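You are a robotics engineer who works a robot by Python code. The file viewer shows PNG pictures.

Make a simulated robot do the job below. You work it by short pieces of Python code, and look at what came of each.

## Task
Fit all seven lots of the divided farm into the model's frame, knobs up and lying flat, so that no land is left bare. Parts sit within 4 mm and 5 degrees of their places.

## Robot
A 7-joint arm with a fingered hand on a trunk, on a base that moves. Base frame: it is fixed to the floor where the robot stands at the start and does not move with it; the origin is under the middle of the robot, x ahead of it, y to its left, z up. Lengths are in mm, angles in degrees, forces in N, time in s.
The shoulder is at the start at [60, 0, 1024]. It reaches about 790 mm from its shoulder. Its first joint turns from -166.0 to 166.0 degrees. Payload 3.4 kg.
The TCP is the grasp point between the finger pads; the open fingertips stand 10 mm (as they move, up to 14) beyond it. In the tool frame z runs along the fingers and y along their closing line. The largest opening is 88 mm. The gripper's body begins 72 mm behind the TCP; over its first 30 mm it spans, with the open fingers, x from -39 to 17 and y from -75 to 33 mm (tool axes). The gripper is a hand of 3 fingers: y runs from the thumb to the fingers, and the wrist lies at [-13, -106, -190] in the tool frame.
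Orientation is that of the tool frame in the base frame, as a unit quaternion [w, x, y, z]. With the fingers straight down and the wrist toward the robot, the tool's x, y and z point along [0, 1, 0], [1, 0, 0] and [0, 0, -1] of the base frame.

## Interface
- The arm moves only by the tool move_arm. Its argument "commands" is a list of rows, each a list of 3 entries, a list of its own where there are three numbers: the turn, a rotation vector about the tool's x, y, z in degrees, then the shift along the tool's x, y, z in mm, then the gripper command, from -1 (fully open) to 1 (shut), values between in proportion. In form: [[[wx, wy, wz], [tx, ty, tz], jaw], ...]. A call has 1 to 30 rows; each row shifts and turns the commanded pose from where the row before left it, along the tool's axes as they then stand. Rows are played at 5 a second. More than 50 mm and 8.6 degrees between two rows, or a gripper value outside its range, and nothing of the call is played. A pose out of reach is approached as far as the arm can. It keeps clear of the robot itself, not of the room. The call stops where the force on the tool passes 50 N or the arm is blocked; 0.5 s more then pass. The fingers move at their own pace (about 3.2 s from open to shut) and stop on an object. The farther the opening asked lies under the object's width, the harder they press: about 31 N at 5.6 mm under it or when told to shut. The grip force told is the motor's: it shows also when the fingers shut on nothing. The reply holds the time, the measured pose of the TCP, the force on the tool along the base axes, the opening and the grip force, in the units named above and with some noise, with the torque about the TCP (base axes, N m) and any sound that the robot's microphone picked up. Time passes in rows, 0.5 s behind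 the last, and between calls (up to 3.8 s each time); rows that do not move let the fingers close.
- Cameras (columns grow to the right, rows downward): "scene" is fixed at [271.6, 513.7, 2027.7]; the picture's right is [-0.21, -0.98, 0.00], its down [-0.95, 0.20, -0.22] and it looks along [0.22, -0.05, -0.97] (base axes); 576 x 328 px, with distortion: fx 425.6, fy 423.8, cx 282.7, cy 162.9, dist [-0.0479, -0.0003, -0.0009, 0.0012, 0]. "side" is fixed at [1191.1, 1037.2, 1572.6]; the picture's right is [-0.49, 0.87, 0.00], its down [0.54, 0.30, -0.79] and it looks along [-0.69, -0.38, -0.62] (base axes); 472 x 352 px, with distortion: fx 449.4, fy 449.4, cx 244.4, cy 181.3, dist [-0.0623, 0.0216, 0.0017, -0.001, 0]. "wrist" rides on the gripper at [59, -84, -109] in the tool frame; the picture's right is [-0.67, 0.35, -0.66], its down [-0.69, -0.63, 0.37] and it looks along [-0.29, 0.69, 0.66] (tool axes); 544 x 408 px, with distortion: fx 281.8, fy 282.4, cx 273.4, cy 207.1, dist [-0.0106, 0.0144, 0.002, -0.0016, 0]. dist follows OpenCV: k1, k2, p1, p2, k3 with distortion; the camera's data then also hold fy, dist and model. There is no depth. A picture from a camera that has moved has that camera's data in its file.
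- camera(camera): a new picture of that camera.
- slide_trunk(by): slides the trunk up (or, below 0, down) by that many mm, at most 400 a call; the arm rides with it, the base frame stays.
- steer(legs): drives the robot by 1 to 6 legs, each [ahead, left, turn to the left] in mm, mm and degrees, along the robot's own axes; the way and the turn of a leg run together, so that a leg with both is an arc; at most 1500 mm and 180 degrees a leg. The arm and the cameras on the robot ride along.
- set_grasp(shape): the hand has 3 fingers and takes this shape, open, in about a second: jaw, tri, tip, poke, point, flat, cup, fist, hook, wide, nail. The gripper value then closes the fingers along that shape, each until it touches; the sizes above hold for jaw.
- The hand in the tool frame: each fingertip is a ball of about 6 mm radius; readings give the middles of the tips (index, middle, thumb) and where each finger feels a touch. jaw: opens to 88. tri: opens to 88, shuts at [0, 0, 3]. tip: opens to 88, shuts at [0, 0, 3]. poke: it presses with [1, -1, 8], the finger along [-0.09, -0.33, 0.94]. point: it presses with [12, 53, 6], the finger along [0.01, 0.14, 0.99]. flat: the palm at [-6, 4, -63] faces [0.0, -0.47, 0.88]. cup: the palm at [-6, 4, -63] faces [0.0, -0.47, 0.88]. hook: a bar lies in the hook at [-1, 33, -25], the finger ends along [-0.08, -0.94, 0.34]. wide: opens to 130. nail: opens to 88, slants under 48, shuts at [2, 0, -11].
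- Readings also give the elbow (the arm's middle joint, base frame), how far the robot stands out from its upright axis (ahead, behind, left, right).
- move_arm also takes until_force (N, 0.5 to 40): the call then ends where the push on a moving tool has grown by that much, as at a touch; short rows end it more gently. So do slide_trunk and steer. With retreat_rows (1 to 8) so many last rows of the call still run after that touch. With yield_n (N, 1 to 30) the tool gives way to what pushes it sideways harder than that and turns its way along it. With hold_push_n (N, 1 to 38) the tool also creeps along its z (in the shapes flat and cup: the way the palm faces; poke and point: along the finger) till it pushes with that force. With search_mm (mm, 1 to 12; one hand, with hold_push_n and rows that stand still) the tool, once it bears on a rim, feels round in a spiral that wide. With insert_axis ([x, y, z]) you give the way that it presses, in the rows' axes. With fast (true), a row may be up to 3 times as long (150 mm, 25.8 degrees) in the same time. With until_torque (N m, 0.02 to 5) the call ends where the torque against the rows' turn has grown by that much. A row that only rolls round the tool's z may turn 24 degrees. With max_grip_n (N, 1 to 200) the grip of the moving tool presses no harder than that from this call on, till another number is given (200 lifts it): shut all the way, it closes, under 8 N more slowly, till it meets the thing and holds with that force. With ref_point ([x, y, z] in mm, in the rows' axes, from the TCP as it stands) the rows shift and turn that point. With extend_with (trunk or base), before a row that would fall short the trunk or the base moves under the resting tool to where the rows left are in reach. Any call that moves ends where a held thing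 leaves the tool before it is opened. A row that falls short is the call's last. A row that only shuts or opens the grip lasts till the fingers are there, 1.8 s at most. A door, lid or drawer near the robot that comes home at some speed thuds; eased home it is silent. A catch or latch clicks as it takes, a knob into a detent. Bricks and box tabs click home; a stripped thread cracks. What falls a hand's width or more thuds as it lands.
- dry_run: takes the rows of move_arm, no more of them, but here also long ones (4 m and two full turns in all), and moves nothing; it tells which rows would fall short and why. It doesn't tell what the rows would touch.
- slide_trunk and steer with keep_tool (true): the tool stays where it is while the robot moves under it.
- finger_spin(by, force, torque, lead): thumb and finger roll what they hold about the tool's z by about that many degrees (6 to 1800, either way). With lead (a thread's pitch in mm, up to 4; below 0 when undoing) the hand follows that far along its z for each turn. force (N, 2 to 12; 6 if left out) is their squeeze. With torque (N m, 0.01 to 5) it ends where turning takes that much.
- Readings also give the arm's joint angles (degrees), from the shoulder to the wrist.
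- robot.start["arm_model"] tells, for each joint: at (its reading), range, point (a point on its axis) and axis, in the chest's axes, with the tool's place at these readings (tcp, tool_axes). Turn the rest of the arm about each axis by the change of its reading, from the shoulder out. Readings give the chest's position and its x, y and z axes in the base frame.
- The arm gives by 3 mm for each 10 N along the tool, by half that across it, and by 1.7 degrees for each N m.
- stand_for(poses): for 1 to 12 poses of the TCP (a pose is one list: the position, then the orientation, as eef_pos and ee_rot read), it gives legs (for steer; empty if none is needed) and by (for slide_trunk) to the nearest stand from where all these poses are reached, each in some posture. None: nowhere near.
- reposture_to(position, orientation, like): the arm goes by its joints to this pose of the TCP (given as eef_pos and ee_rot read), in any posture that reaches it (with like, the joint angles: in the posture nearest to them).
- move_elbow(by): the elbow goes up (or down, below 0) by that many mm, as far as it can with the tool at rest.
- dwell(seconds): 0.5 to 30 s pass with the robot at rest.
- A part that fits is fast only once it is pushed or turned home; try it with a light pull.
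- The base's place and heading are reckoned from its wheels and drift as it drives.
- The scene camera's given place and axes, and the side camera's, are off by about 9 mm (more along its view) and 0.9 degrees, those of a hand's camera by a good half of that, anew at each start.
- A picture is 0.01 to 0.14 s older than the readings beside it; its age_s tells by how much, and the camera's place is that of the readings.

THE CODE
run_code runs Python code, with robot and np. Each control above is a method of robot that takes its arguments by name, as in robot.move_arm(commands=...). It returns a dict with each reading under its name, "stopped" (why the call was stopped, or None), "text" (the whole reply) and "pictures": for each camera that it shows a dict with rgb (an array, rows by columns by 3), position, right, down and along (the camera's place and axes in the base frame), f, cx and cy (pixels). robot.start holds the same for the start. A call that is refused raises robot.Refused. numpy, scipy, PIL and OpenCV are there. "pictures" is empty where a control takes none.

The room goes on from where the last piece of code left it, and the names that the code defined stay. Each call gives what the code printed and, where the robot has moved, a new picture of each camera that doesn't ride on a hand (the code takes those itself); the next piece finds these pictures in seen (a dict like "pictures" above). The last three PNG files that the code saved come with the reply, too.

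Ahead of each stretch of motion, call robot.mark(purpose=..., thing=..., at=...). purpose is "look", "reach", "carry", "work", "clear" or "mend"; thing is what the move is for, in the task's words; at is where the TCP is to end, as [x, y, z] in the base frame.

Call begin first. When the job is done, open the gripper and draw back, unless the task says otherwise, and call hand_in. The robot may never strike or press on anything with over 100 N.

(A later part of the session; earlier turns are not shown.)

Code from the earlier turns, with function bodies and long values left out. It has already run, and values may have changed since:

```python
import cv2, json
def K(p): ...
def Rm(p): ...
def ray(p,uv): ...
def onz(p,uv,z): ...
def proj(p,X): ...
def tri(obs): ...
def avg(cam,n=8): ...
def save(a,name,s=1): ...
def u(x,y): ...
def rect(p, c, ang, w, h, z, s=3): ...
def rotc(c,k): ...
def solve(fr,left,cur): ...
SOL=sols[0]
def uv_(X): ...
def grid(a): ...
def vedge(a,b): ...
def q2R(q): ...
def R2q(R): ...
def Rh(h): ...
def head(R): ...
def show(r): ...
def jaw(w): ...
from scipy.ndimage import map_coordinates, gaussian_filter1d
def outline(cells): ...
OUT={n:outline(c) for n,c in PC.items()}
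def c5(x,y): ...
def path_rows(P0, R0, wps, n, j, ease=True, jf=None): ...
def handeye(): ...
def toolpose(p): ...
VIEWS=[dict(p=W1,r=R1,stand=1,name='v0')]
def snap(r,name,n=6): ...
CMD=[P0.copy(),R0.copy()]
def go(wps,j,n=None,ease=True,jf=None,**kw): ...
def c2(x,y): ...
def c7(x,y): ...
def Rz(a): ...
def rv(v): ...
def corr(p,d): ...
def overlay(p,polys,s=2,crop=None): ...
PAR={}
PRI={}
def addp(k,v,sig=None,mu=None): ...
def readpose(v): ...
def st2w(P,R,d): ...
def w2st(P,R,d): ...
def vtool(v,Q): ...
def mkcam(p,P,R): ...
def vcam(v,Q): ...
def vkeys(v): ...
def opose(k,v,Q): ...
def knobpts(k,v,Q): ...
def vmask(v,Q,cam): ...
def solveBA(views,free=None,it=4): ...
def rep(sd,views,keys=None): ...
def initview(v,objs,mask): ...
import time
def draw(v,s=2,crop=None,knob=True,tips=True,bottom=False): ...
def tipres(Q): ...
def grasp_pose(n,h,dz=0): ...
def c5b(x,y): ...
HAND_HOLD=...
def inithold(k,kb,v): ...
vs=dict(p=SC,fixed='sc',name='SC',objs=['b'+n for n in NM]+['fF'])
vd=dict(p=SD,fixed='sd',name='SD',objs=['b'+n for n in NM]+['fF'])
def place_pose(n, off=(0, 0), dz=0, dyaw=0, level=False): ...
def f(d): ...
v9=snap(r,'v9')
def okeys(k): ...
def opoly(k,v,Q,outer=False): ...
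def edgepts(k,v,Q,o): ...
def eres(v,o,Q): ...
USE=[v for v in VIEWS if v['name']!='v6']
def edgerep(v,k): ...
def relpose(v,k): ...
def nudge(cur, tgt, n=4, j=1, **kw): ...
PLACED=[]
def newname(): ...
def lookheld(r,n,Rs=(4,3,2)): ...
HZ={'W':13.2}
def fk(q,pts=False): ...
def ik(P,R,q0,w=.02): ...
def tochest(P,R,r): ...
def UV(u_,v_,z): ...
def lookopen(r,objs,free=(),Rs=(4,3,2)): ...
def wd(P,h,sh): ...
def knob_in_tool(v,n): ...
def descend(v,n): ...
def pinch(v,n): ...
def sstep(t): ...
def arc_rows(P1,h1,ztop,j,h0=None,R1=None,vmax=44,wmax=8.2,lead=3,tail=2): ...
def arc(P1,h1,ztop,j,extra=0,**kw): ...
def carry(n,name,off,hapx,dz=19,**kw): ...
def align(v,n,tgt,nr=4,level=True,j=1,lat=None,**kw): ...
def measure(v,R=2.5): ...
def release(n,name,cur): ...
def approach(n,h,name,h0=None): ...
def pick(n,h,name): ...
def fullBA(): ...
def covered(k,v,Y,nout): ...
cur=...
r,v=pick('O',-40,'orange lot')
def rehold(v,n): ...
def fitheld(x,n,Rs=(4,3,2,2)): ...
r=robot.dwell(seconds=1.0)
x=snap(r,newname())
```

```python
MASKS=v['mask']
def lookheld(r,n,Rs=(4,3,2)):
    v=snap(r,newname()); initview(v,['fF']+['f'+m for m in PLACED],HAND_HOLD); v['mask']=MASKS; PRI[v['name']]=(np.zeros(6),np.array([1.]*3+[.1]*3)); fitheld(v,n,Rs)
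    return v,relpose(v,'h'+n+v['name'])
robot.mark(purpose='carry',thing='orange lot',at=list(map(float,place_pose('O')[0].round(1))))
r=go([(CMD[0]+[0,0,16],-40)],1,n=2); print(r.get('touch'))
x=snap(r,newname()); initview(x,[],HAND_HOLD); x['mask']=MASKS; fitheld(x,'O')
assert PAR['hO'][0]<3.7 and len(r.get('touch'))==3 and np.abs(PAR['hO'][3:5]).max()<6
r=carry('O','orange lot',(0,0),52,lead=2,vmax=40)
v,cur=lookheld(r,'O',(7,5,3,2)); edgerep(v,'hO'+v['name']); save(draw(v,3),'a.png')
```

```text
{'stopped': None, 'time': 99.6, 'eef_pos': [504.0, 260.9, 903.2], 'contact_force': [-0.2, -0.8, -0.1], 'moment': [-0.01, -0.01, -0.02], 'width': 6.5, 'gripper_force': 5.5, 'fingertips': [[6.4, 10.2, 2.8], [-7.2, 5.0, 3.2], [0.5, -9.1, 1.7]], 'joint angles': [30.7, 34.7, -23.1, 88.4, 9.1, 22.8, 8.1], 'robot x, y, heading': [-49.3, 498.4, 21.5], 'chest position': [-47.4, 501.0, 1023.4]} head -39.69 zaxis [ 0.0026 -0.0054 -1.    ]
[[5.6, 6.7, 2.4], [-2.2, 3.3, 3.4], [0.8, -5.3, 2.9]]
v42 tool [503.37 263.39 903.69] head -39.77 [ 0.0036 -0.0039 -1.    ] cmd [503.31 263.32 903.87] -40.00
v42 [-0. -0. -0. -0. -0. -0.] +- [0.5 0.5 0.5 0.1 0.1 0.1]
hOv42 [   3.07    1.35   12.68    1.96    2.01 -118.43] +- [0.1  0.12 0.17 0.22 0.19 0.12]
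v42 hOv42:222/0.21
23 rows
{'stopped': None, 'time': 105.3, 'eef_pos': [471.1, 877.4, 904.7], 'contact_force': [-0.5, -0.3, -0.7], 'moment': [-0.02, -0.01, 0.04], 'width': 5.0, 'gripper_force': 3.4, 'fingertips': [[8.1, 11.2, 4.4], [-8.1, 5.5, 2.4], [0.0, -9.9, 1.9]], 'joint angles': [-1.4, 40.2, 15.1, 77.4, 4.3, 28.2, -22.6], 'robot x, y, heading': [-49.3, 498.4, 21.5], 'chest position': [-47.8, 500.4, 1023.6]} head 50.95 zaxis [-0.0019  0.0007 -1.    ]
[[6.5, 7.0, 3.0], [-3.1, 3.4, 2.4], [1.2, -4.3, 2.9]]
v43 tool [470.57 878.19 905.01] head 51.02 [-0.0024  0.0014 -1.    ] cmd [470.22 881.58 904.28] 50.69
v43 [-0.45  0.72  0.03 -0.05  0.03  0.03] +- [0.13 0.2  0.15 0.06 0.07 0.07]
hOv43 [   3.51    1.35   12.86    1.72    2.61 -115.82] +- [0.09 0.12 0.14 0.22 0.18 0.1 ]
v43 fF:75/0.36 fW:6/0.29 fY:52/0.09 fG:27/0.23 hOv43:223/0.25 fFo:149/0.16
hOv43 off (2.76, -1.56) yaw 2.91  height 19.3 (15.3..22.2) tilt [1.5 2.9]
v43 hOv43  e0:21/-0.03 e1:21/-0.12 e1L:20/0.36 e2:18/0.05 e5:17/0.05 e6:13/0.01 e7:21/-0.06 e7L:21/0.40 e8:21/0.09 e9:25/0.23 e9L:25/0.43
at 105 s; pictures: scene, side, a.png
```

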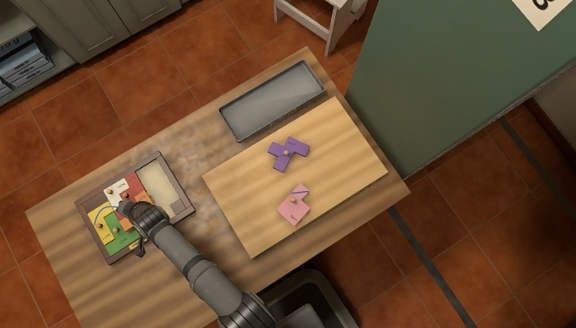

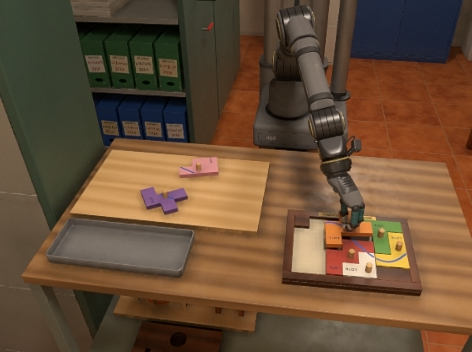

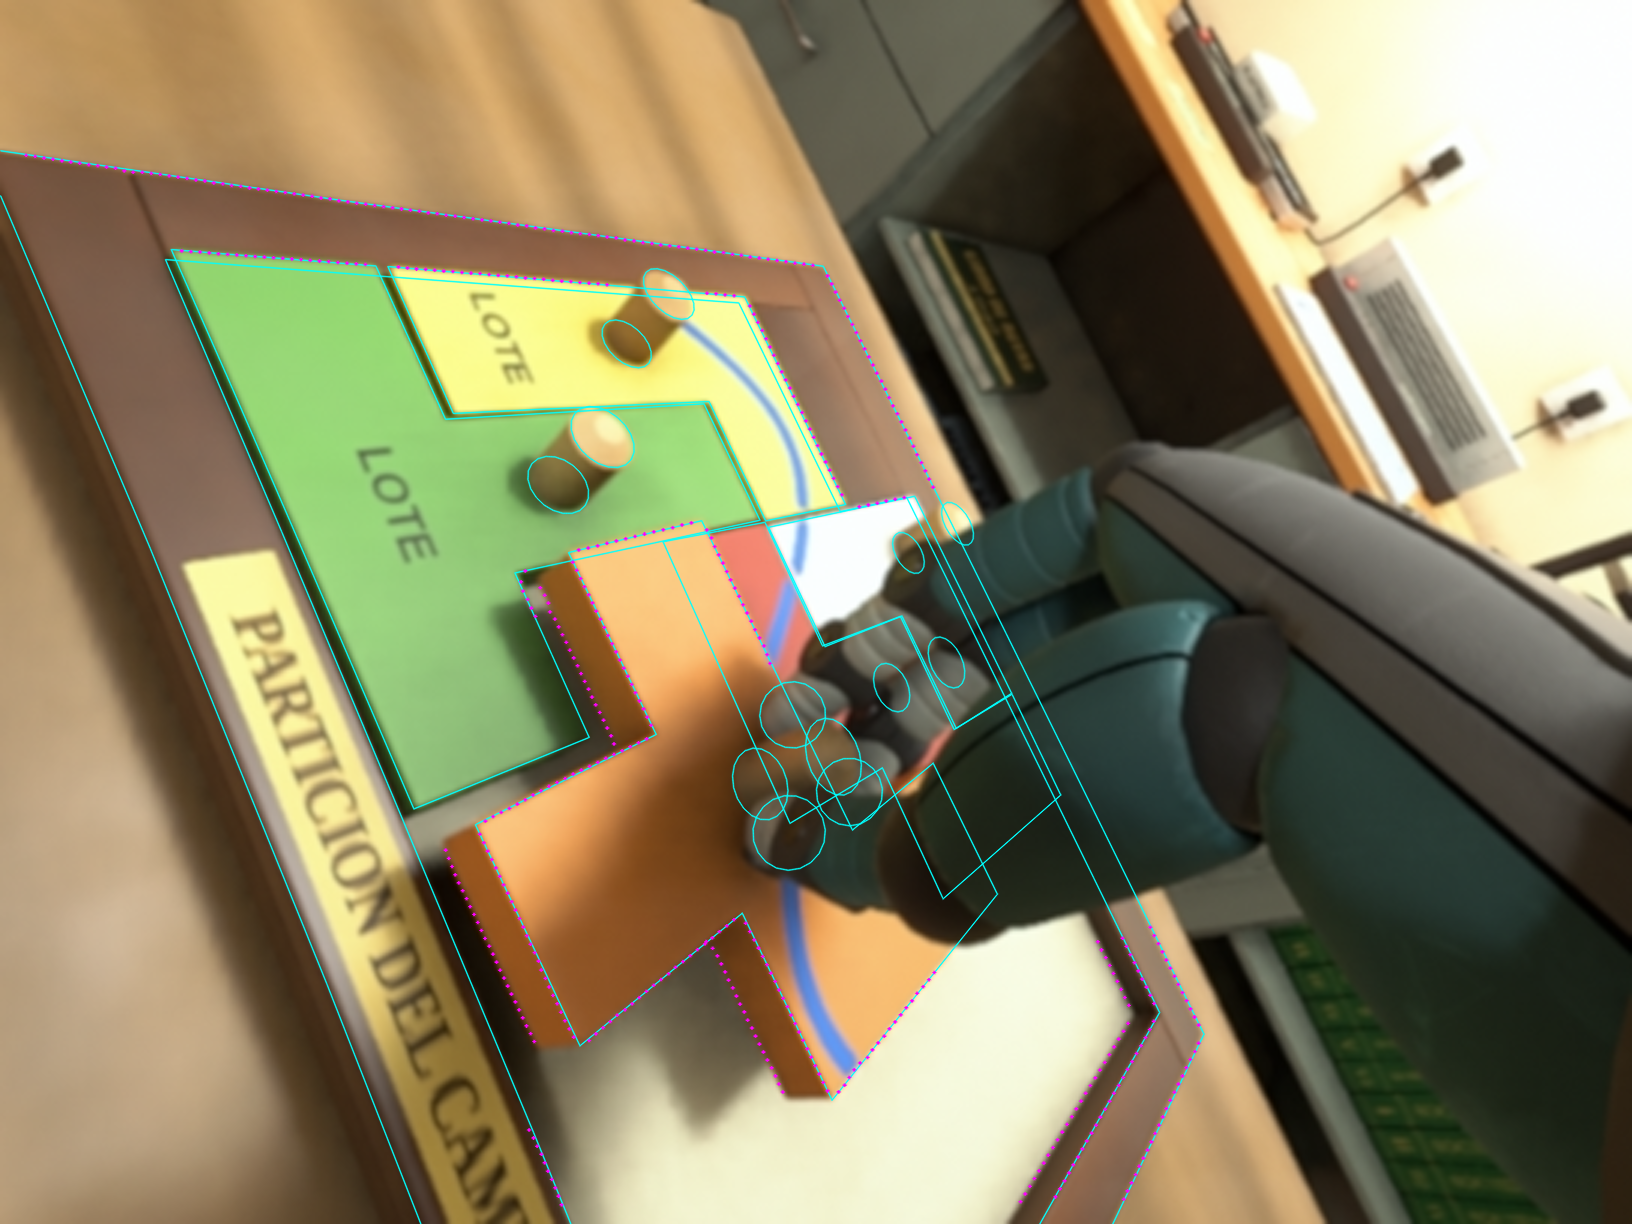

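```python
from scipy.optimize import minimize
def poly2(n,q):
    (x,y),kk=SOL[n]; V,N=OUT[n]; c=PAR['cell'][0]
    return (V*c+N*PAR['gap'][0])@Rz(90*kk+q[2])[:2,:2].T+[(x-3)*c+q[0],(y-2)*c+q[1]]
def dens(P): return np.vstack([np.linspace(a,b,7)[:-1] for a,b in zip(P,np.roll(P,-1,0))])
def sdist(P,X): P=P.astype(np.float32); return np.array([cv2.pointPolygonTest(P,(float(a),float(b)),True) for a,b in X])
def clearance(n,q):
    A=poly2(n,q); V,N=OUT['F']; Fp=V*PAR['cell'][0]-N*PAR['fgap'][0]
    out={'F':min(sdist(Fp,dens(A)).min(),(-sdist(A,dens(Fp))).min())}
    for m in PLACED:
        if m==n: continue
        B=poly2(m,PAR['f'+m]); out[m]=min((-sdist(B,dens(A))).min(),(-sdist(A,dens(B))).min())
    return {k:round(float(x),2) for k,x in out.items() if x<6}
USE.append(v); fullBA()
for y in(-.3,0,.3):
    for a in(-.6,-.3,0,.3): print(y,a,clearance('O',[.6,y,a]))
r=align(v,'O',[0.5,0.15,13.5,-0.3],nr=3,lat=2)
v,cur=lookheld(r,'O'); print(clearance('O',cur[[0,1,3]])); save(draw(v,4,(40,70,440,408)),'a.png')
```

```text
he [ 1.03  0.58  2.08 -0.01  0.12  0.58] +- [0.17 0.16 0.16 0.04 0.04 0.04]
gap [0.53] +- [0.02]
zb [874.64] +- [0.29]
st3 [-1.62  2.55  0.5  -0.01  0.03  0.04] +- [0.54 0.42 0.32 0.03 0.04 0.06]
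fF [498.45 899.98 -67.72] +- [0.73 0.48 0.09]
zf [869.77] +- [0.37]
zp [873.03] +- [0.38]
fgap [0.51] +- [0.12]
fW [ 0.14  0.33 -0.11] +- [0.15 0.17 0.12]
fY [-0.67  0.54 -0.09] +- [0.14 0.17 0.07]
fG [-0.78 -0.4   0.48] +- [0.15 0.18 0.11]
fR [-1.18  0.46 -0.72] +- [0.21 0.25 0.13]
v39 bO2:150/0.18
v43 fF:75/0.33 fW:6/0.21 fY:52/0.07 fG:27/0.17 hOv43:223/0.24 fFo:149/0.15
-0.3 -0.6 {'F': 0.57, 'G': 0.93, 'R': 1.7}
-0.3 -0.3 {'F': 0.65, 'G': 0.83, 'R': 1.44}
-0.3 0 {'F': 0.74, 'G': 0.73, 'R': 1.19}
-0.3 0.3 {'F': 0.65, 'G': 0.63, 'R': 0.94}
0 -0.6 {'F': 0.87, 'G': 1.23, 'R': 1.4}
0 -0.3 {'F': 0.95, 'G': 1.13, 'R': 1.14}
0 0 {'F': 1.04, 'G': 1.03, 'R': 0.89}
0 0.3 {'F': 0.95, 'G': 0.93, 'R': 0.64}
0.3 -0.6 {'F': 1.17, 'G': 1.49, 'R': 1.1}
0.3 -0.3 {'F': 1.25, 'G': 1.43, 'R': 0.84}
0.3 0 {'F': 1.34, 'G': 1.33, 'R': 0.59}
0.3 0.3 {'F': 1.25, 'G': 1.23, 'R': 0.34}
step [-0.64  2.82 -5.66] [-0.42 -3.26 -3.22]
{'stopped': None, 'time': 106.3, 'eef_pos': [470.2, 881.2, 899.4], 'contact_force': [-0.7, 0.3, -1.3], 'moment': [-0.01, -0.02, 0.0], 'width': 5.0, 'gripper_force': 3.6, 'fingertips': [[8.1, 11.2, 4.4], [-8.1, 5.5, 2.4], [0.0, -9.9, 1.9]], 'joint angles': [-7.3, 38.3, 9.2, 81.3, 1.2, 22.4, -15.5], 'robot x, y, heading': [-49.3, 498.4, 21.5], 'chest position': [-47.8, 500.5, 1023.6]} head 47.59 zaxis [ 0.0551 -0.0128 -0.9984]
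[[5.9, 7.2, 3.1], [-3.1, 3.2, 2.9], [2.1, -5.4, 1.5]]
v44 tool [469.6  882.02 898.94] head 47.69 [ 0.0584 -0.0147 -0.9982] cmd [469.58 884.4  898.62] 47.52
v44 [ 0.84  1.03 -1.1  -0.08  0.13 -0.02] +- [0.15 0.2  0.14 0.07 0.07 0.07]
hOv44 [   3.49    1.4    12.95    1.75    2.81 -115.93] +- [0.1  0.12 0.15 0.25 0.18 0.13]
v44 fF:63/0.22 fW:7/0.17 fY:55/0.28 fG:45/0.16 hOv44:202/0.26 fFo:149/0.30
hOv44 off (-0.27, 1.59) yaw -0.61  height 12.7 (12.4..12.9) tilt [-0.2  0.2]
{'F': 2.46, 'G': 0.62, 'R': -0.18}
at 106 s; pictures: scene, side, a.png
```

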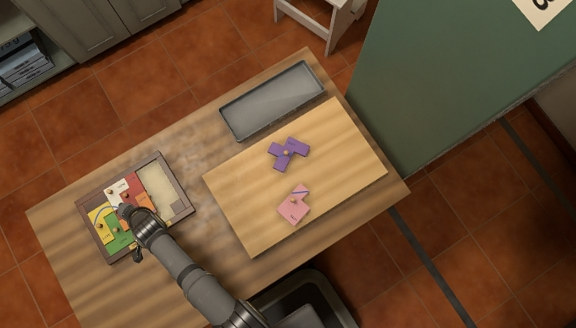

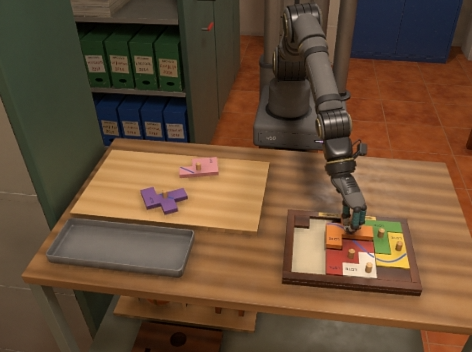

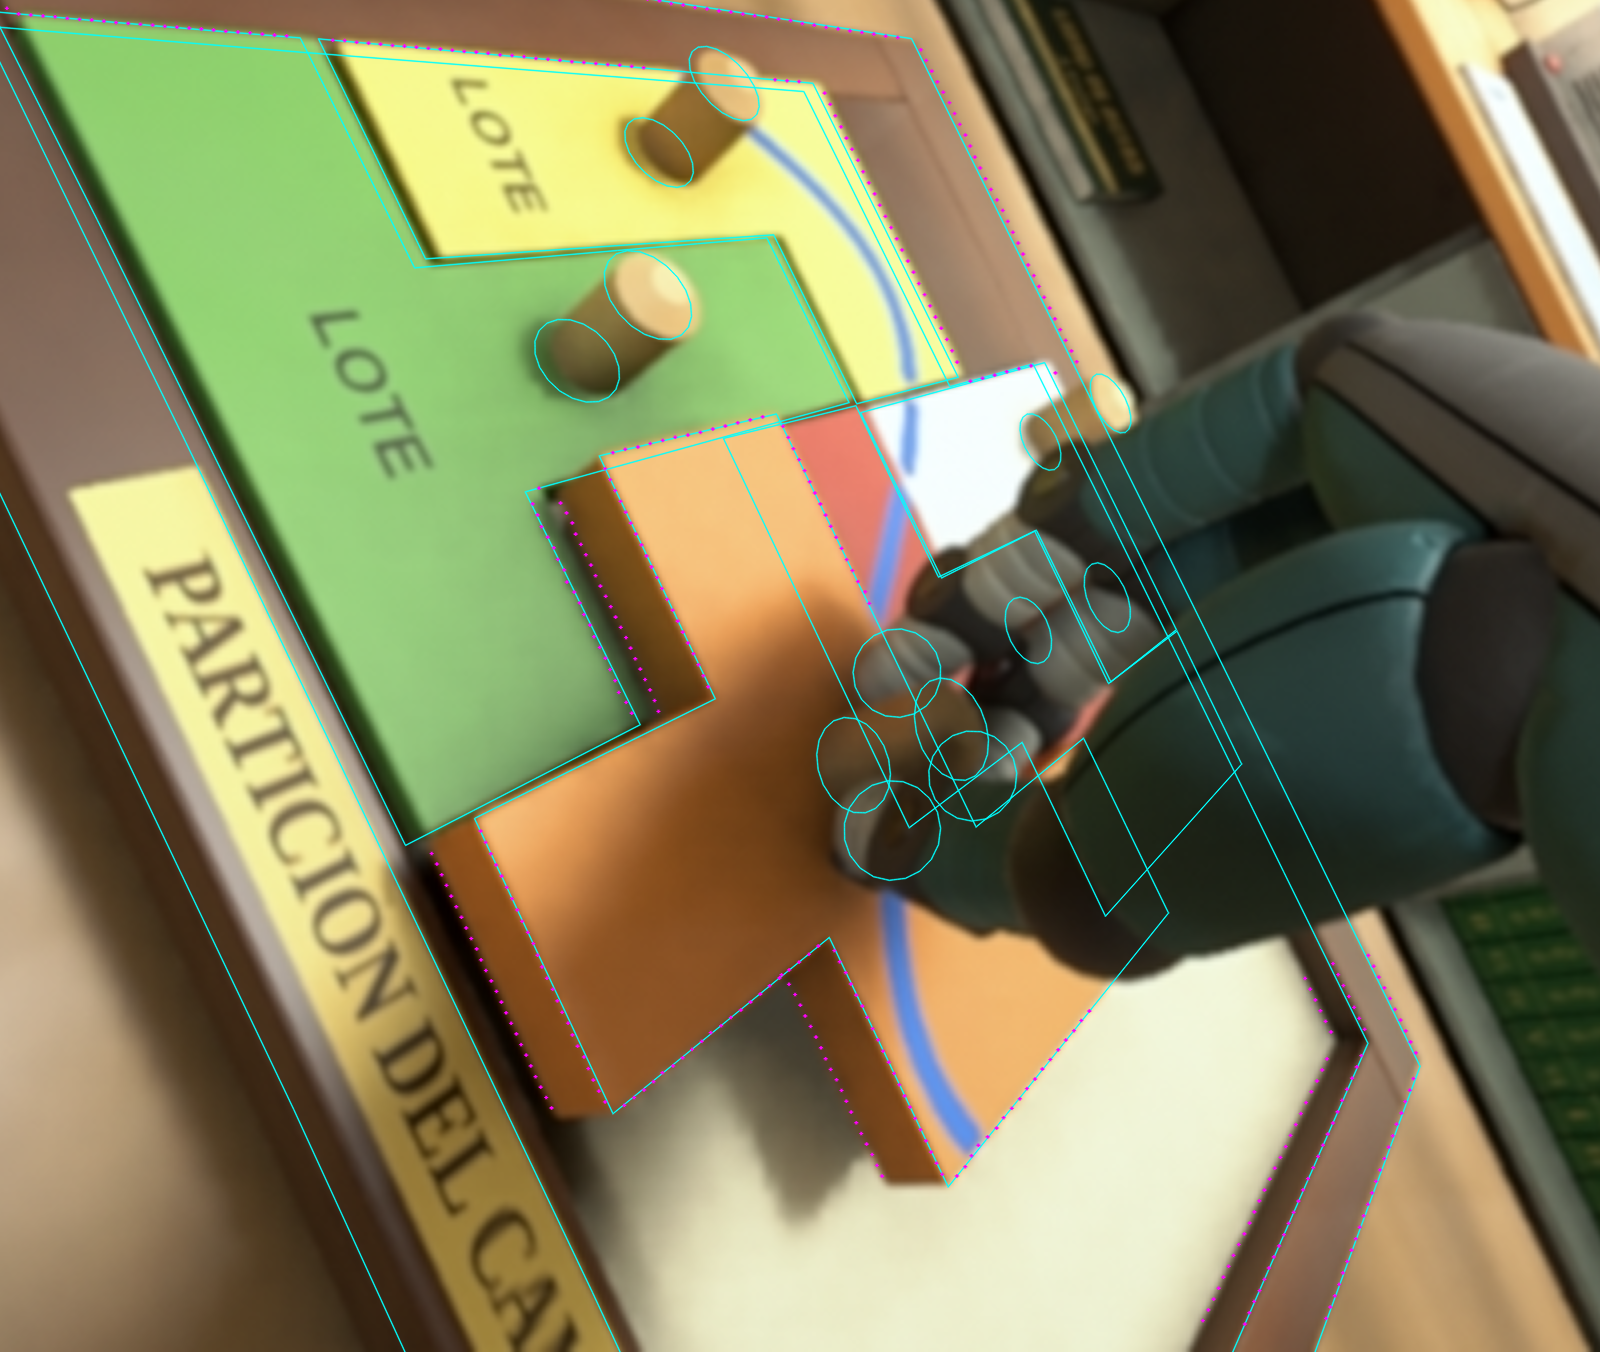

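```python
VN={x['name']:x for x in VIEWS}
def c3(x,y): return ((x+.5)/3-.5,(y+.5)/3-.5)
def tofr(X): F=PAR['fF']; return (X-[F[0],F[1],0])@Rz(F[2])
Lc=tofr(onz(vcam(v9,PAR),[c3(116,561),c3(202,547)],PAR['zf'][0]+.3)); print(Lc)
addp('lab',[Lc[:,0].mean(),-Lc[:,0].mean(),Lc[0,1],Lc[1,1],.3],[2,2,2,2,.3])
_opoly=opoly
def opoly(k,v,Q,outer=False):
    if outer==2:
        P,R=opose(k,v,Q); a,b,c,d,z=Q['lab']; return np.array([[a,c,z],[b,c,z],[b,d,z],[a,d,z]])@R.T+P
    return _opoly(k,v,Q,outer)
_okeys2=okeys
def okeys(k): return _okeys2(k)+(['lab'] if k=='fF' else [])
_measure3=measure
def measure(v,R=2.5):
    _measure3(v,R)
    if v.get('fixed') or 'fF' not in v['objs'] or v['name'] in('v1','v2','v7'): return
    Q=PAR; cam=vcam(v,Q); m=vmask(v,Q,cam)[1]; img=v['p']['rgb']; H,W=img.shape[:2]; ts=np.arange(-R-2,R+2.01,.25)
    pl=[k for k in v['objs'] if k[0]=='f' and k!='fF']; PP={k:opoly(k,v,Q)[:,:2].astype(np.float32) for k in pl}
    for k,outer in [('fF',2)]+[(k,False) for k in pl]:
        X=opoly(k,v,Q,outer); rec=[]
        for e,(A,B) in enumerate(zip(X,np.roll(X,-1,0))):
            L=np.linalg.norm(B-A); nout=np.cross(B-A,[0,0,1])/L
            for t in np.arange(2.5,L-2.4,1.6)/L:
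                Y0=A+(B-A)*t; cc=Rm(cam)@(Y0-cam['position'])
                if cc[2]<30 or abs(cc[0])>1.1*cc[2] or abs(cc[1])>.9*cc[2]: continue
                p0,p1,p2=proj(cam,[Y0,Y0+(B-A)/L,Y0+nout]); tg=(p1-p0)/np.linalg.norm(p1-p0); nn=np.array([tg[1],-tg[0]]); sc=nn@(p2-p0); nn*=np.sign(sc)
                if not(6<p0[0]<W-7 and 6<p0[1]<H-7) or m[int(round(p0[1])),int(round(p0[0]))]: continue
                if not outer:
                    if not covered(k,v,Y0,nout): continue
                    g_=min([-cv2.pointPolygonTest(P,(float(Y0[0]),float(Y0[1])),True) for kk,P in PP.items() if kk!=k and cv2.pointPolygonTest(P,tuple(map(float,(Y0+10*nout)[:2])),False)>0]+[99])
                    if g_==99: g_=(proj(cam,[Y0-[0,0,3.3]])[0]-p0)@nn/abs(sc)+.5
                    if g_*abs(sc)<2.8: continue
                elif e==2 and not covered('fF',v,Y0+nout*3,-nout): continue
                S=p0+ts[:,None,None]*nn+np.array([-1,0,1])[None,:,None]*tg
                pr=np.stack([map_coordinates(img[...,c],[S[...,1],S[...,0]],order=1).mean(1) for c in range(3)],1)@[.3,.59,.11]
                g=-gaussian_filter1d(pr,2,order=1)*4
                cand=[i for i in range(8,len(ts)-8) if g[i]>=g[i-1] and g[i]>g[i+1] and g[i]>6]
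                if not cand: continue
                i=max(cand,key=lambda i:g[i]*np.exp(-ts[i]**2/(R*R))); off=ts[i]+.125*(g[i-1]-g[i+1])/(g[i-1]-2*g[i]+g[i+1]); li,lo=pr[i-8],pr[i+8]
                rec.append((e,t,*(p0+off*nn),*nn,(li-lo)/(li+lo)*(1 if outer else .5),0,min(1,g[i]/10)*(.7 if outer else .5),0))
        if rec:
            a=np.array(rec,float); v['obs'].append(dict(k=k,outer=outer,e=a[:,0].astype(int),t=a[:,1],uv=a[:,2:4],n=a[:,4:6],c=a[:,6],low=a[:,7],w=a[:,8],sat=a[:,9]))
USE.append(v)
for R_ in(4,3,2):
    measure(v,R_); solveBA([v],free=[v['name']])
for R_ in(3,2):
    for x in USE[6:]: measure(x,R_)
    sd=solveBA(USE+[vs,vd],it=2)
fullBA(); print(PAR['lab'])
relpose(VN['v43'],'hOv43'); cur=relpose(v,'hO'+v['name']); print(clearance('O',cur[[0,1,3]])); save(draw(v,4,(40,70,440,408)),'a.png')
```

```text
[[-65.04328646 -99.93638432 870.07080968]
 [-64.97058052 -87.71514624 870.07080968]]
he [ 1.03  0.59  2.07 -0.02  0.11  0.57] +- [0.16 0.15 0.15 0.04 0.03 0.04]
gap [0.52] +- [0.02]
zb [874.61] +- [0.29]
st3 [-1.63  2.59  0.48 -0.02  0.04  0.04] +- [0.53 0.42 0.32 0.03 0.04 0.06]
fF [498.38 900.   -67.72] +- [0.73 0.48 0.09]
zf [869.78] +- [0.37]
zp [873.] +- [0.37]
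fgap [0.52] +- [0.11]
fW [ 0.14  0.38 -0.1 ] +- [0.14 0.16 0.11]
fY [-0.67  0.59 -0.09] +- [0.12 0.15 0.06]
fG [-0.8  -0.41  0.59] +- [0.13 0.14 0.07]
fR [-1.1   0.48 -0.74] +- [0.19 0.2  0.13]
v43 fF:76/0.34 fW:6/0.26 fY:52/0.06 fG:27/0.11 hOv43:223/0.24 fFo:149/0.12 fFoo:100/0.06 fY:18/0.12 fG:80/0.21
v44 fF:63/0.22 fW:7/0.13 fY:55/0.32 fG:44/0.13 hOv44:202/0.26 fFo:149/0.29 fFoo:59/0.25
[ -65.12302549   65.00852392 -100.06159703  -87.96151447    0.3039967 ]
hOv43 off (2.84, -1.65) yaw 2.95  height 19.3 (15.3..22.3) tilt [1.5 2.9]
hOv44 off (-0.24, 1.62) yaw -0.61  height 12.7 (12.4..12.9) tilt [-0.2  0.2]
{'F': 2.49, 'G': 0.57, 'R': -0.22}
at 106 s; pictures: a.png
```

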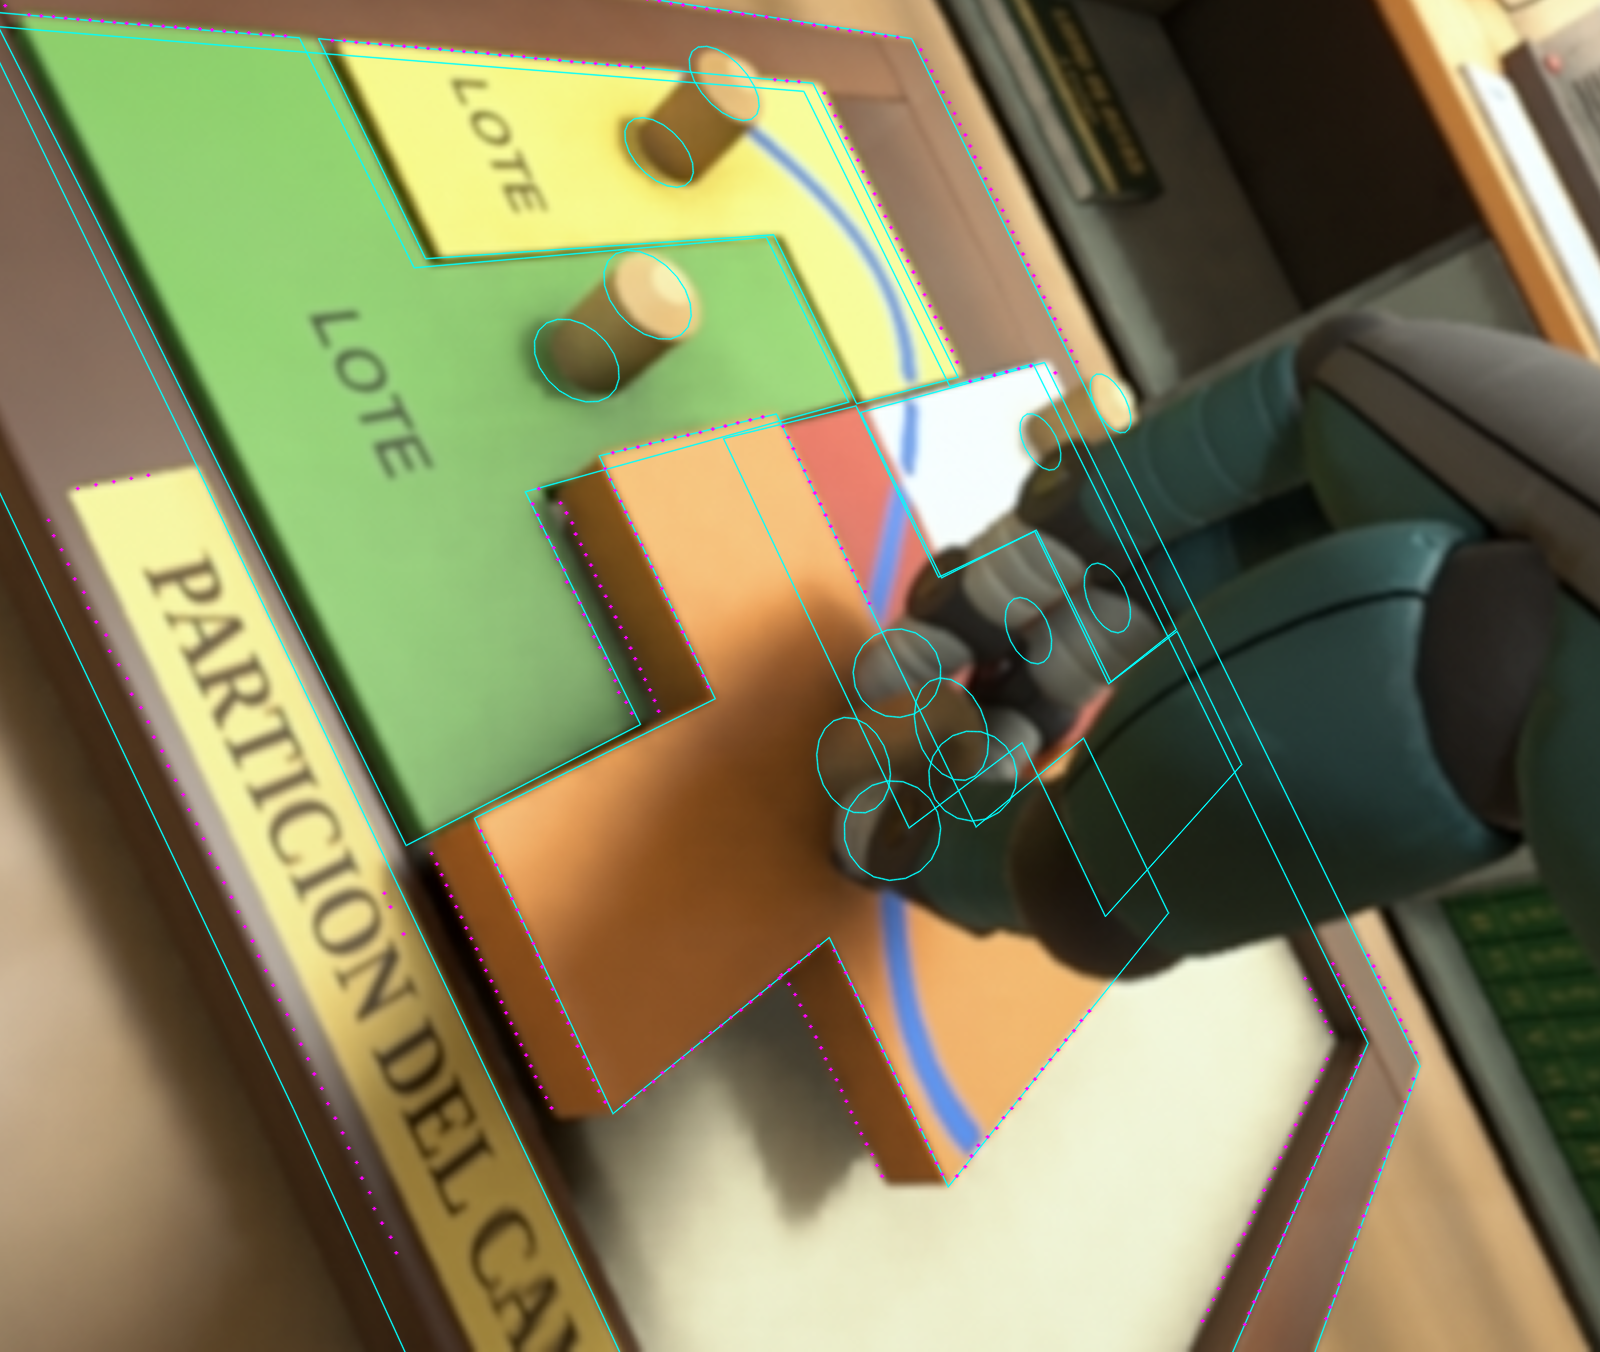

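```python
def score(v,held=False): return sum(float((o['w']*np.exp(-eres(v,o,PAR)**2/(2*.35**2))).sum()) for o in v['obs'] if (o['k'][0]=='h')==held)
def robustview(v):
    best=None; k=v['name']; starts=[PAR[k].copy()]+[np.r_[a,b,c,0,0,0.] for a,b,c in[(0,0,0),(1.5,0,0),(-1.5,0,0),(0,1.5,0),(0,-1.5,0),(0,0,1.5),(0,0,-1.5)]]; S=[]
    for s0 in starts:
        PAR[k][:]=s0
        for R_ in(3,2): measure(v,R_); solveBA([v],free=[k],it=3)
        sc=score(v); S.append(round(sc))
        if best is None or sc>best[0]: best=(sc,PAR[k].copy())
    PAR[k][:]=best[1]; measure(v,2); solveBA([v],free=[k]); print('scores',S,PAR[k].round(2))
def robustheld(v,n):
    q0=PAR['h'+n].copy(); best=None; S=[]
    for d in[(0,0,0,0,0,0),(1.5,1,0,0,0,0),(-1.5,-1,0,0,0,0),(1,-1.5,0,2,0,0),(-1,1.5,0,0,0,0),(0,0,0,2,3,2),(0,0,0,2,-3,2),(0,0,0,0,0,-2)]:
        PAR['h'+n]=q0.copy(); k=rehold(v,n); PAR[k]+=d
        for R_ in(4,3,2): measure(v,R_); solveBA([v],free=[k],it=3)
        sc=score(v,True); S.append(round(sc))
        if best is None or sc>best[0]: best=(sc,PAR[k].copy())
    PAR['h'+n]=best[1]; print('held scores',S)
def lookheld(r,n,Rs=None):
    v=snap(r,newname()); initview(v,['fF']+['f'+m for m in PLACED],HAND_HOLD); v['mask']=MASKS; PRI[v['name']]=(np.zeros(6),np.array([1.]*3+[.1]*3))
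    robustheld(v,n); rehold(v,n); robustview(v); fitheld(v,n,(2,))
    cur=relpose(v,'h'+n+v['name']); print('clearance',clearance(n,cur[[0,1,3]])); USE.append(v); return v,cur
t0=time.time(); robustview(v); fitheld(v,'O',(2,)); print(time.time()-t0)
cur=relpose(v,'hO'+v['name']); print(clearance('O',cur[[0,1,3]])); save(draw(v,4,(40,70,440,408)),'a.png')
```

```text
scores [126, 126, 126, 246, 126, 245, 125, 246] [-1.36  0.08 -1.05 -0.02  0.02  0.03]
v44 [-1.36  0.08 -1.05 -0.02  0.02  0.03] +- [0.06 0.14 0.12 0.05 0.06 0.04]
hOv44 [   3.5     1.41   12.96    1.76    2.81 -115.93] +- [0.1  0.12 0.15 0.25 0.18 0.13]
v44 fF:75/0.23 fW:7/0.29 fY:55/0.11 fG:23/0.11 hOv44:202/0.26 fFo:149/0.11 fFoo:96/0.06 fY:18/0.09 fG:80/0.15
4.956644773483276
hOv44 off (-0.23, -0.70) yaw -0.57  height 12.7 (12.5..12.9) tilt [-0.2  0.1]
{'F': 0.19, 'G': 0.41, 'R': 2.06}
at 106 s; pictures: a.png
```

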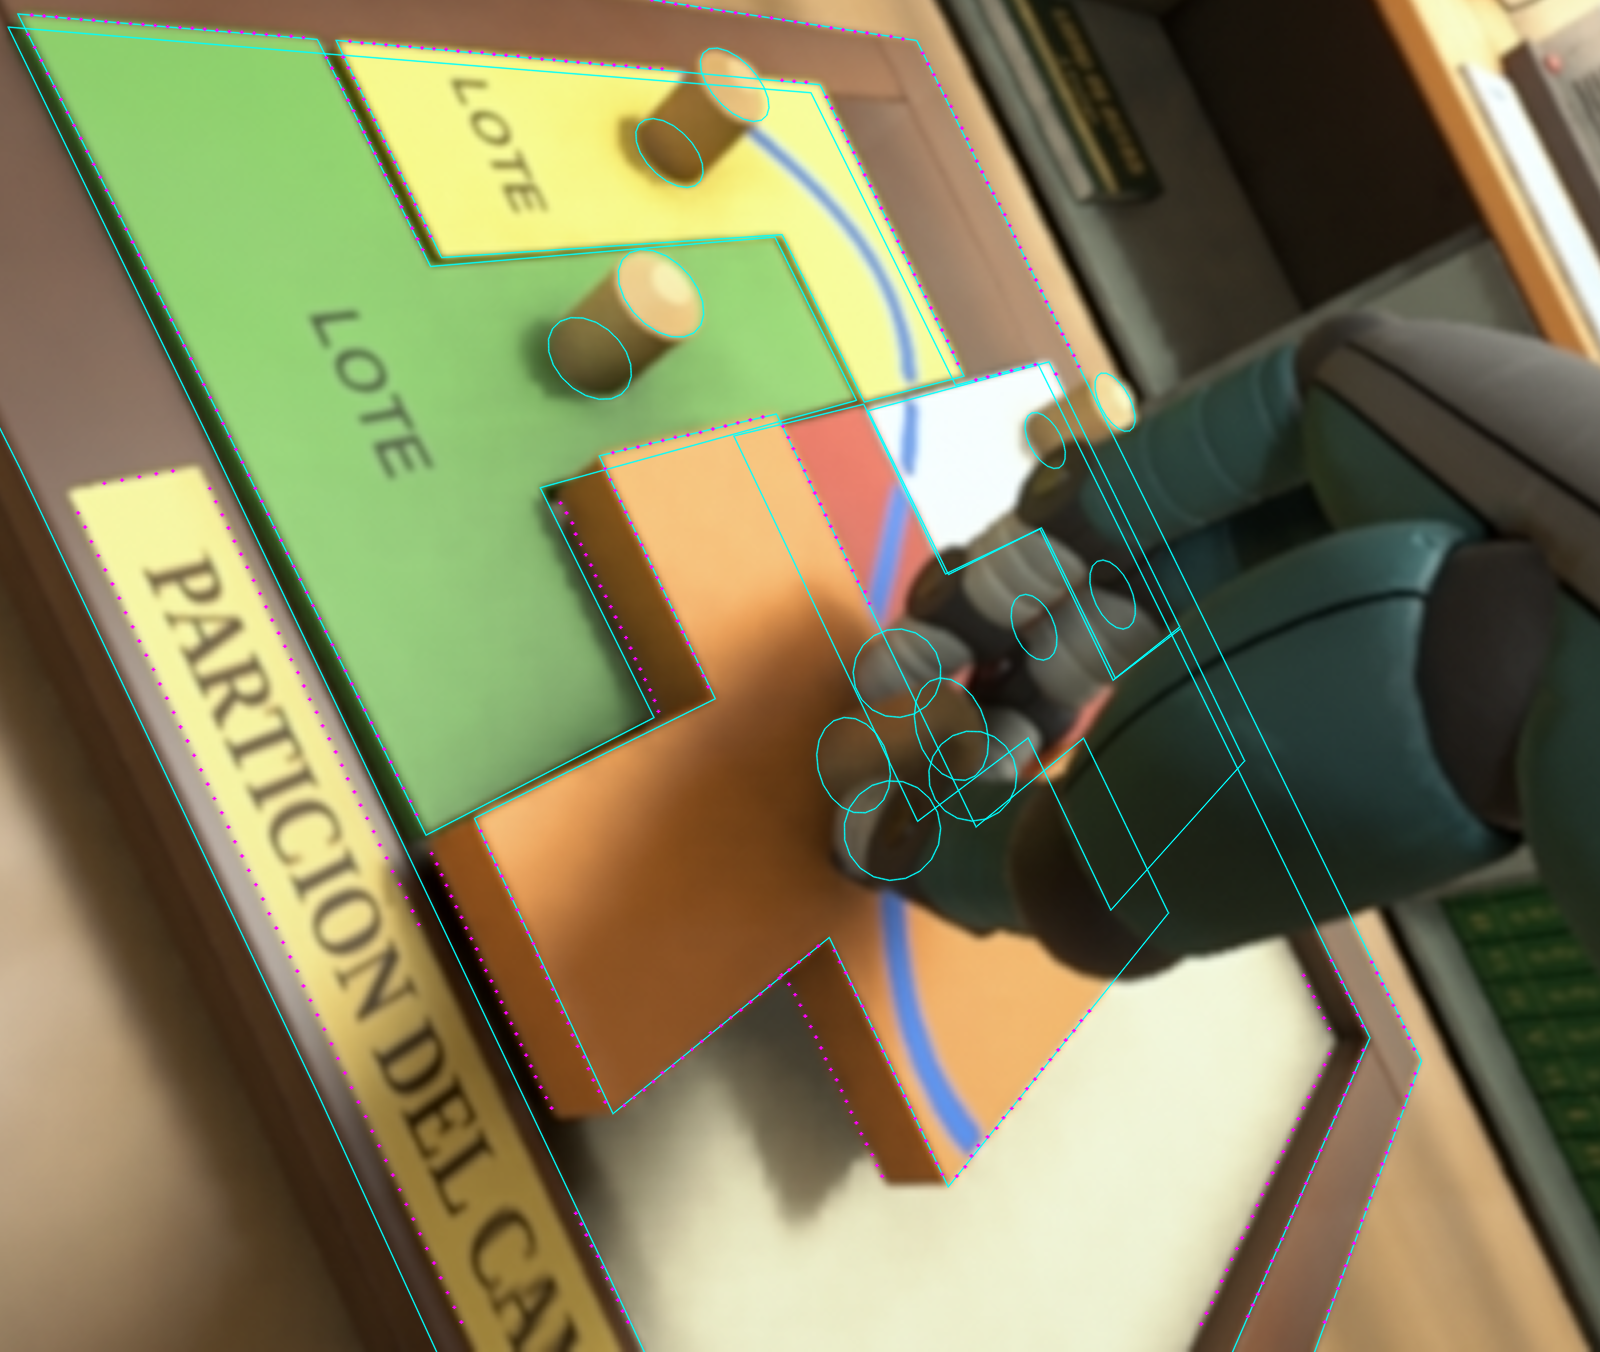

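```python
r=align(v,'O',[0.2,0.3,3,-0.4],nr=5,level=False,lat=1,until_force=4)
v,cur=lookheld(r,'O'); save(draw(v,4,(40,70,440,408)),'a.png')
```

```text
step [ 1.1  -0.02 -9.69] [-0.   -0.    0.17]
{'stopped': None, 'time': 107.7, 'eef_pos': [470.5, 881.8, 889.1], 'contact_force': [-0.4, -0.3, -0.7], 'moment': [-0.01, -0.03, -0.04], 'width': 5.0, 'gripper_force': 3.6, 'fingertips': [[8.1, 11.2, 4.4], [-8.1, 5.5, 2.4], [0.0, -9.9, 1.9]], 'joint angles': [-7.1, 39.6, 9.3, 81.3, 1.2, 21.2, -15.8], 'robot x, y, heading': [-49.3, 498.4, 21.5], 'chest position': [-47.8, 500.5, 1023.6]} head 47.59 zaxis [ 0.0551 -0.0128 -0.9984]
[[5.7, 6.9, 2.6], [-2.8, 2.7, 2.1], [2.5, -4.6, 2.2]]
v45 tool [471.16 880.76 887.39] head 47.61 [ 0.056  -0.0161 -0.9983] cmd [470.68 884.39 888.93] 47.68
held scores [91, 75, 91, 91, 91, 91, 39, 78]
scores [245, 245, 118, 245, 237, 245, 227, 245] [-0.09 -0.69 -0.85  0.01 -0.04  0.06]
v45 [-0.09 -0.69 -0.85  0.01 -0.04  0.06] +- [0.05 0.14 0.11 0.05 0.06 0.04]
hOv45 [   3.56    1.43   12.93    1.7     2.75 -115.95] +- [0.11 0.13 0.15 0.25 0.19 0.13]
v45 fF:74/0.24 fW:7/0.20 fY:55/0.09 fG:25/0.06 hOv45:179/0.19 fFo:153/0.13 fFoo:95/0.07 fY:18/0.16 fG:80/0.16
hOv45 off (0.46, 0.69) yaw -0.58  height 2.6 (2.4..2.8) tilt [-0.2  0.1]
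clearance {'F': 1.57, 'G': 1.28, 'R': 0.68}
at 108 s; pictures: scene, side, a.png
```

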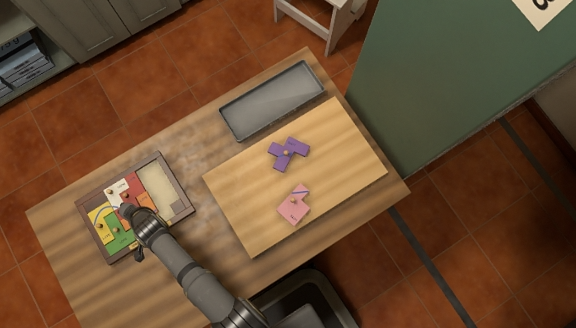

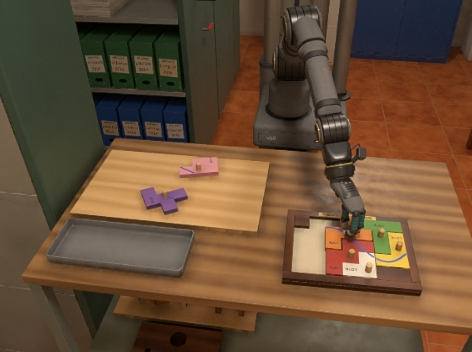

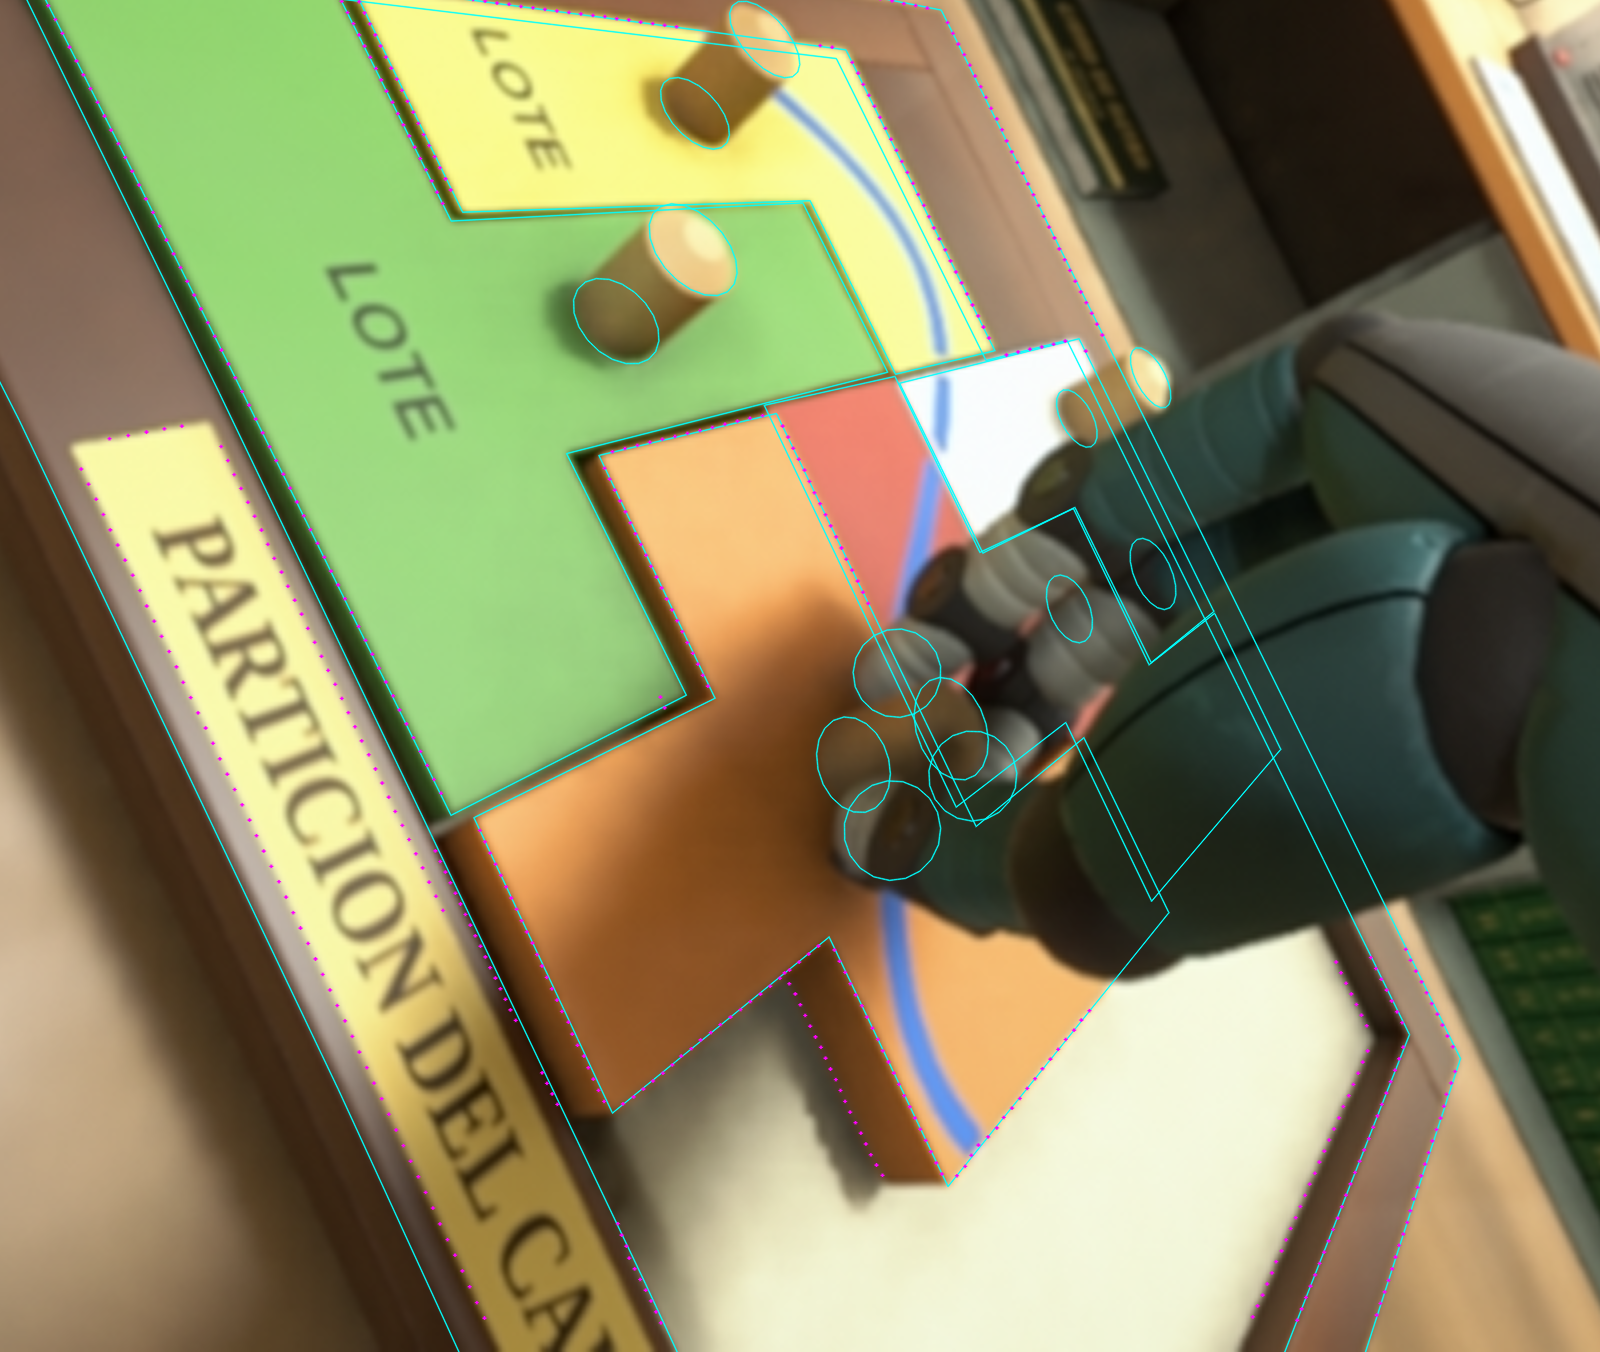

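```python
r=align(v,'O',[-1.0,0.9,-0.1,-0.2],nr=3,level=False,lat=2)
v,cur=lookheld(r,'O'); save(draw(v,4,(40,70,440,408)),'a.png')
# dry check of the purple pick
for h in(62,66,70):
    Pg=grasp_pose('U',h); rows,p,R=arc_rows(Pg+[0,0,26],h,925,jaw(30),lead=2,tail=0,vmax=48)
    print(h,len(rows),robot.dry_run(commands=rows+[[[0,0,0],[0,0,26],jaw(30)]])['text'][:300])
```

```text
step [-0.34  1.44 -2.72] [-0.   -0.    0.38]
{'stopped': None, 'time': 108.6, 'eef_pos': [470.3, 883.3, 885.7], 'contact_force': [-0.2, -0.5, -0.5], 'moment': [-0.01, -0.02, 0.0], 'width': 5.0, 'gripper_force': 3.6, 'fingertips': [[8.1, 11.2, 4.4], [-8.1, 5.5, 2.4], [0.0, -9.9, 1.9]], 'joint angles': [-6.4, 40.0, 10.3, 81.4, 1.5, 20.5, -16.8], 'robot x, y, heading': [-49.3, 498.4, 21.5], 'chest position': [-47.8, 500.5, 1023.6]} head 48.06 zaxis [ 0.0573 -0.007  -0.9983]
[[5.4, 7.0, 3.4], [-3.7, 3.2, 2.9], [2.6, -5.3, 2.7]]
v46 tool [472.36 882.93 886.11] head 48.08 [ 0.0591 -0.0062 -0.9982] cmd [470.34 885.83 886.21] 48.06
held scores [88, 84, 88, 87, 88, 88, 40, 79]
scores [240, 240, 135, 238, 240, 240, 240, 240] [ 0.18 -0.65 -0.05  0.01 -0.02  0.09]
v46 [ 0.18 -0.65 -0.05  0.01 -0.02  0.09] +- [0.05 0.13 0.11 0.05 0.06 0.04]
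hOv46 [   3.47    1.34   13.08    2.25    2.48 -116.14] +- [0.11 0.13 0.15 0.25 0.19 0.13]
v46 fF:79/0.23 fW:7/0.35 fY:55/0.09 fG:25/0.07 hOv46:170/0.23 fFo:154/0.14 fFoo:88/0.09 fY:18/0.19 fG:80/0.17
hOv46 off (-0.88, 1.32) yaw -0.28  height -0.1 (-0.5..0.2) tilt [-0.3  0.2]
clearance {'F': 2.28, 'G': 0.21, 'R': -0.2}
62 15 every row is in reach
fingertips at the last pose, as now bent (base frame): [[564.0, 467.0, 883.0], [575.0, 454.0, 884.0], [561.0, 445.0, 885.0]]
66 15 every row is in reach
fingertips at the last pose, as now bent (base frame): [[563.0, 467.0, 883.0], [575.0, 455.0, 884.0], [562.0, 444.0, 885.0]]
70 15 every row is in reach
fingertips at the last pose, as now bent (base frame): [[562.0, 466.0, 883.0], [575.0, 455.0, 884.0], [562.0, 444.0, 885.0]]
at 109 s; pictures: scene, side, a.png
```

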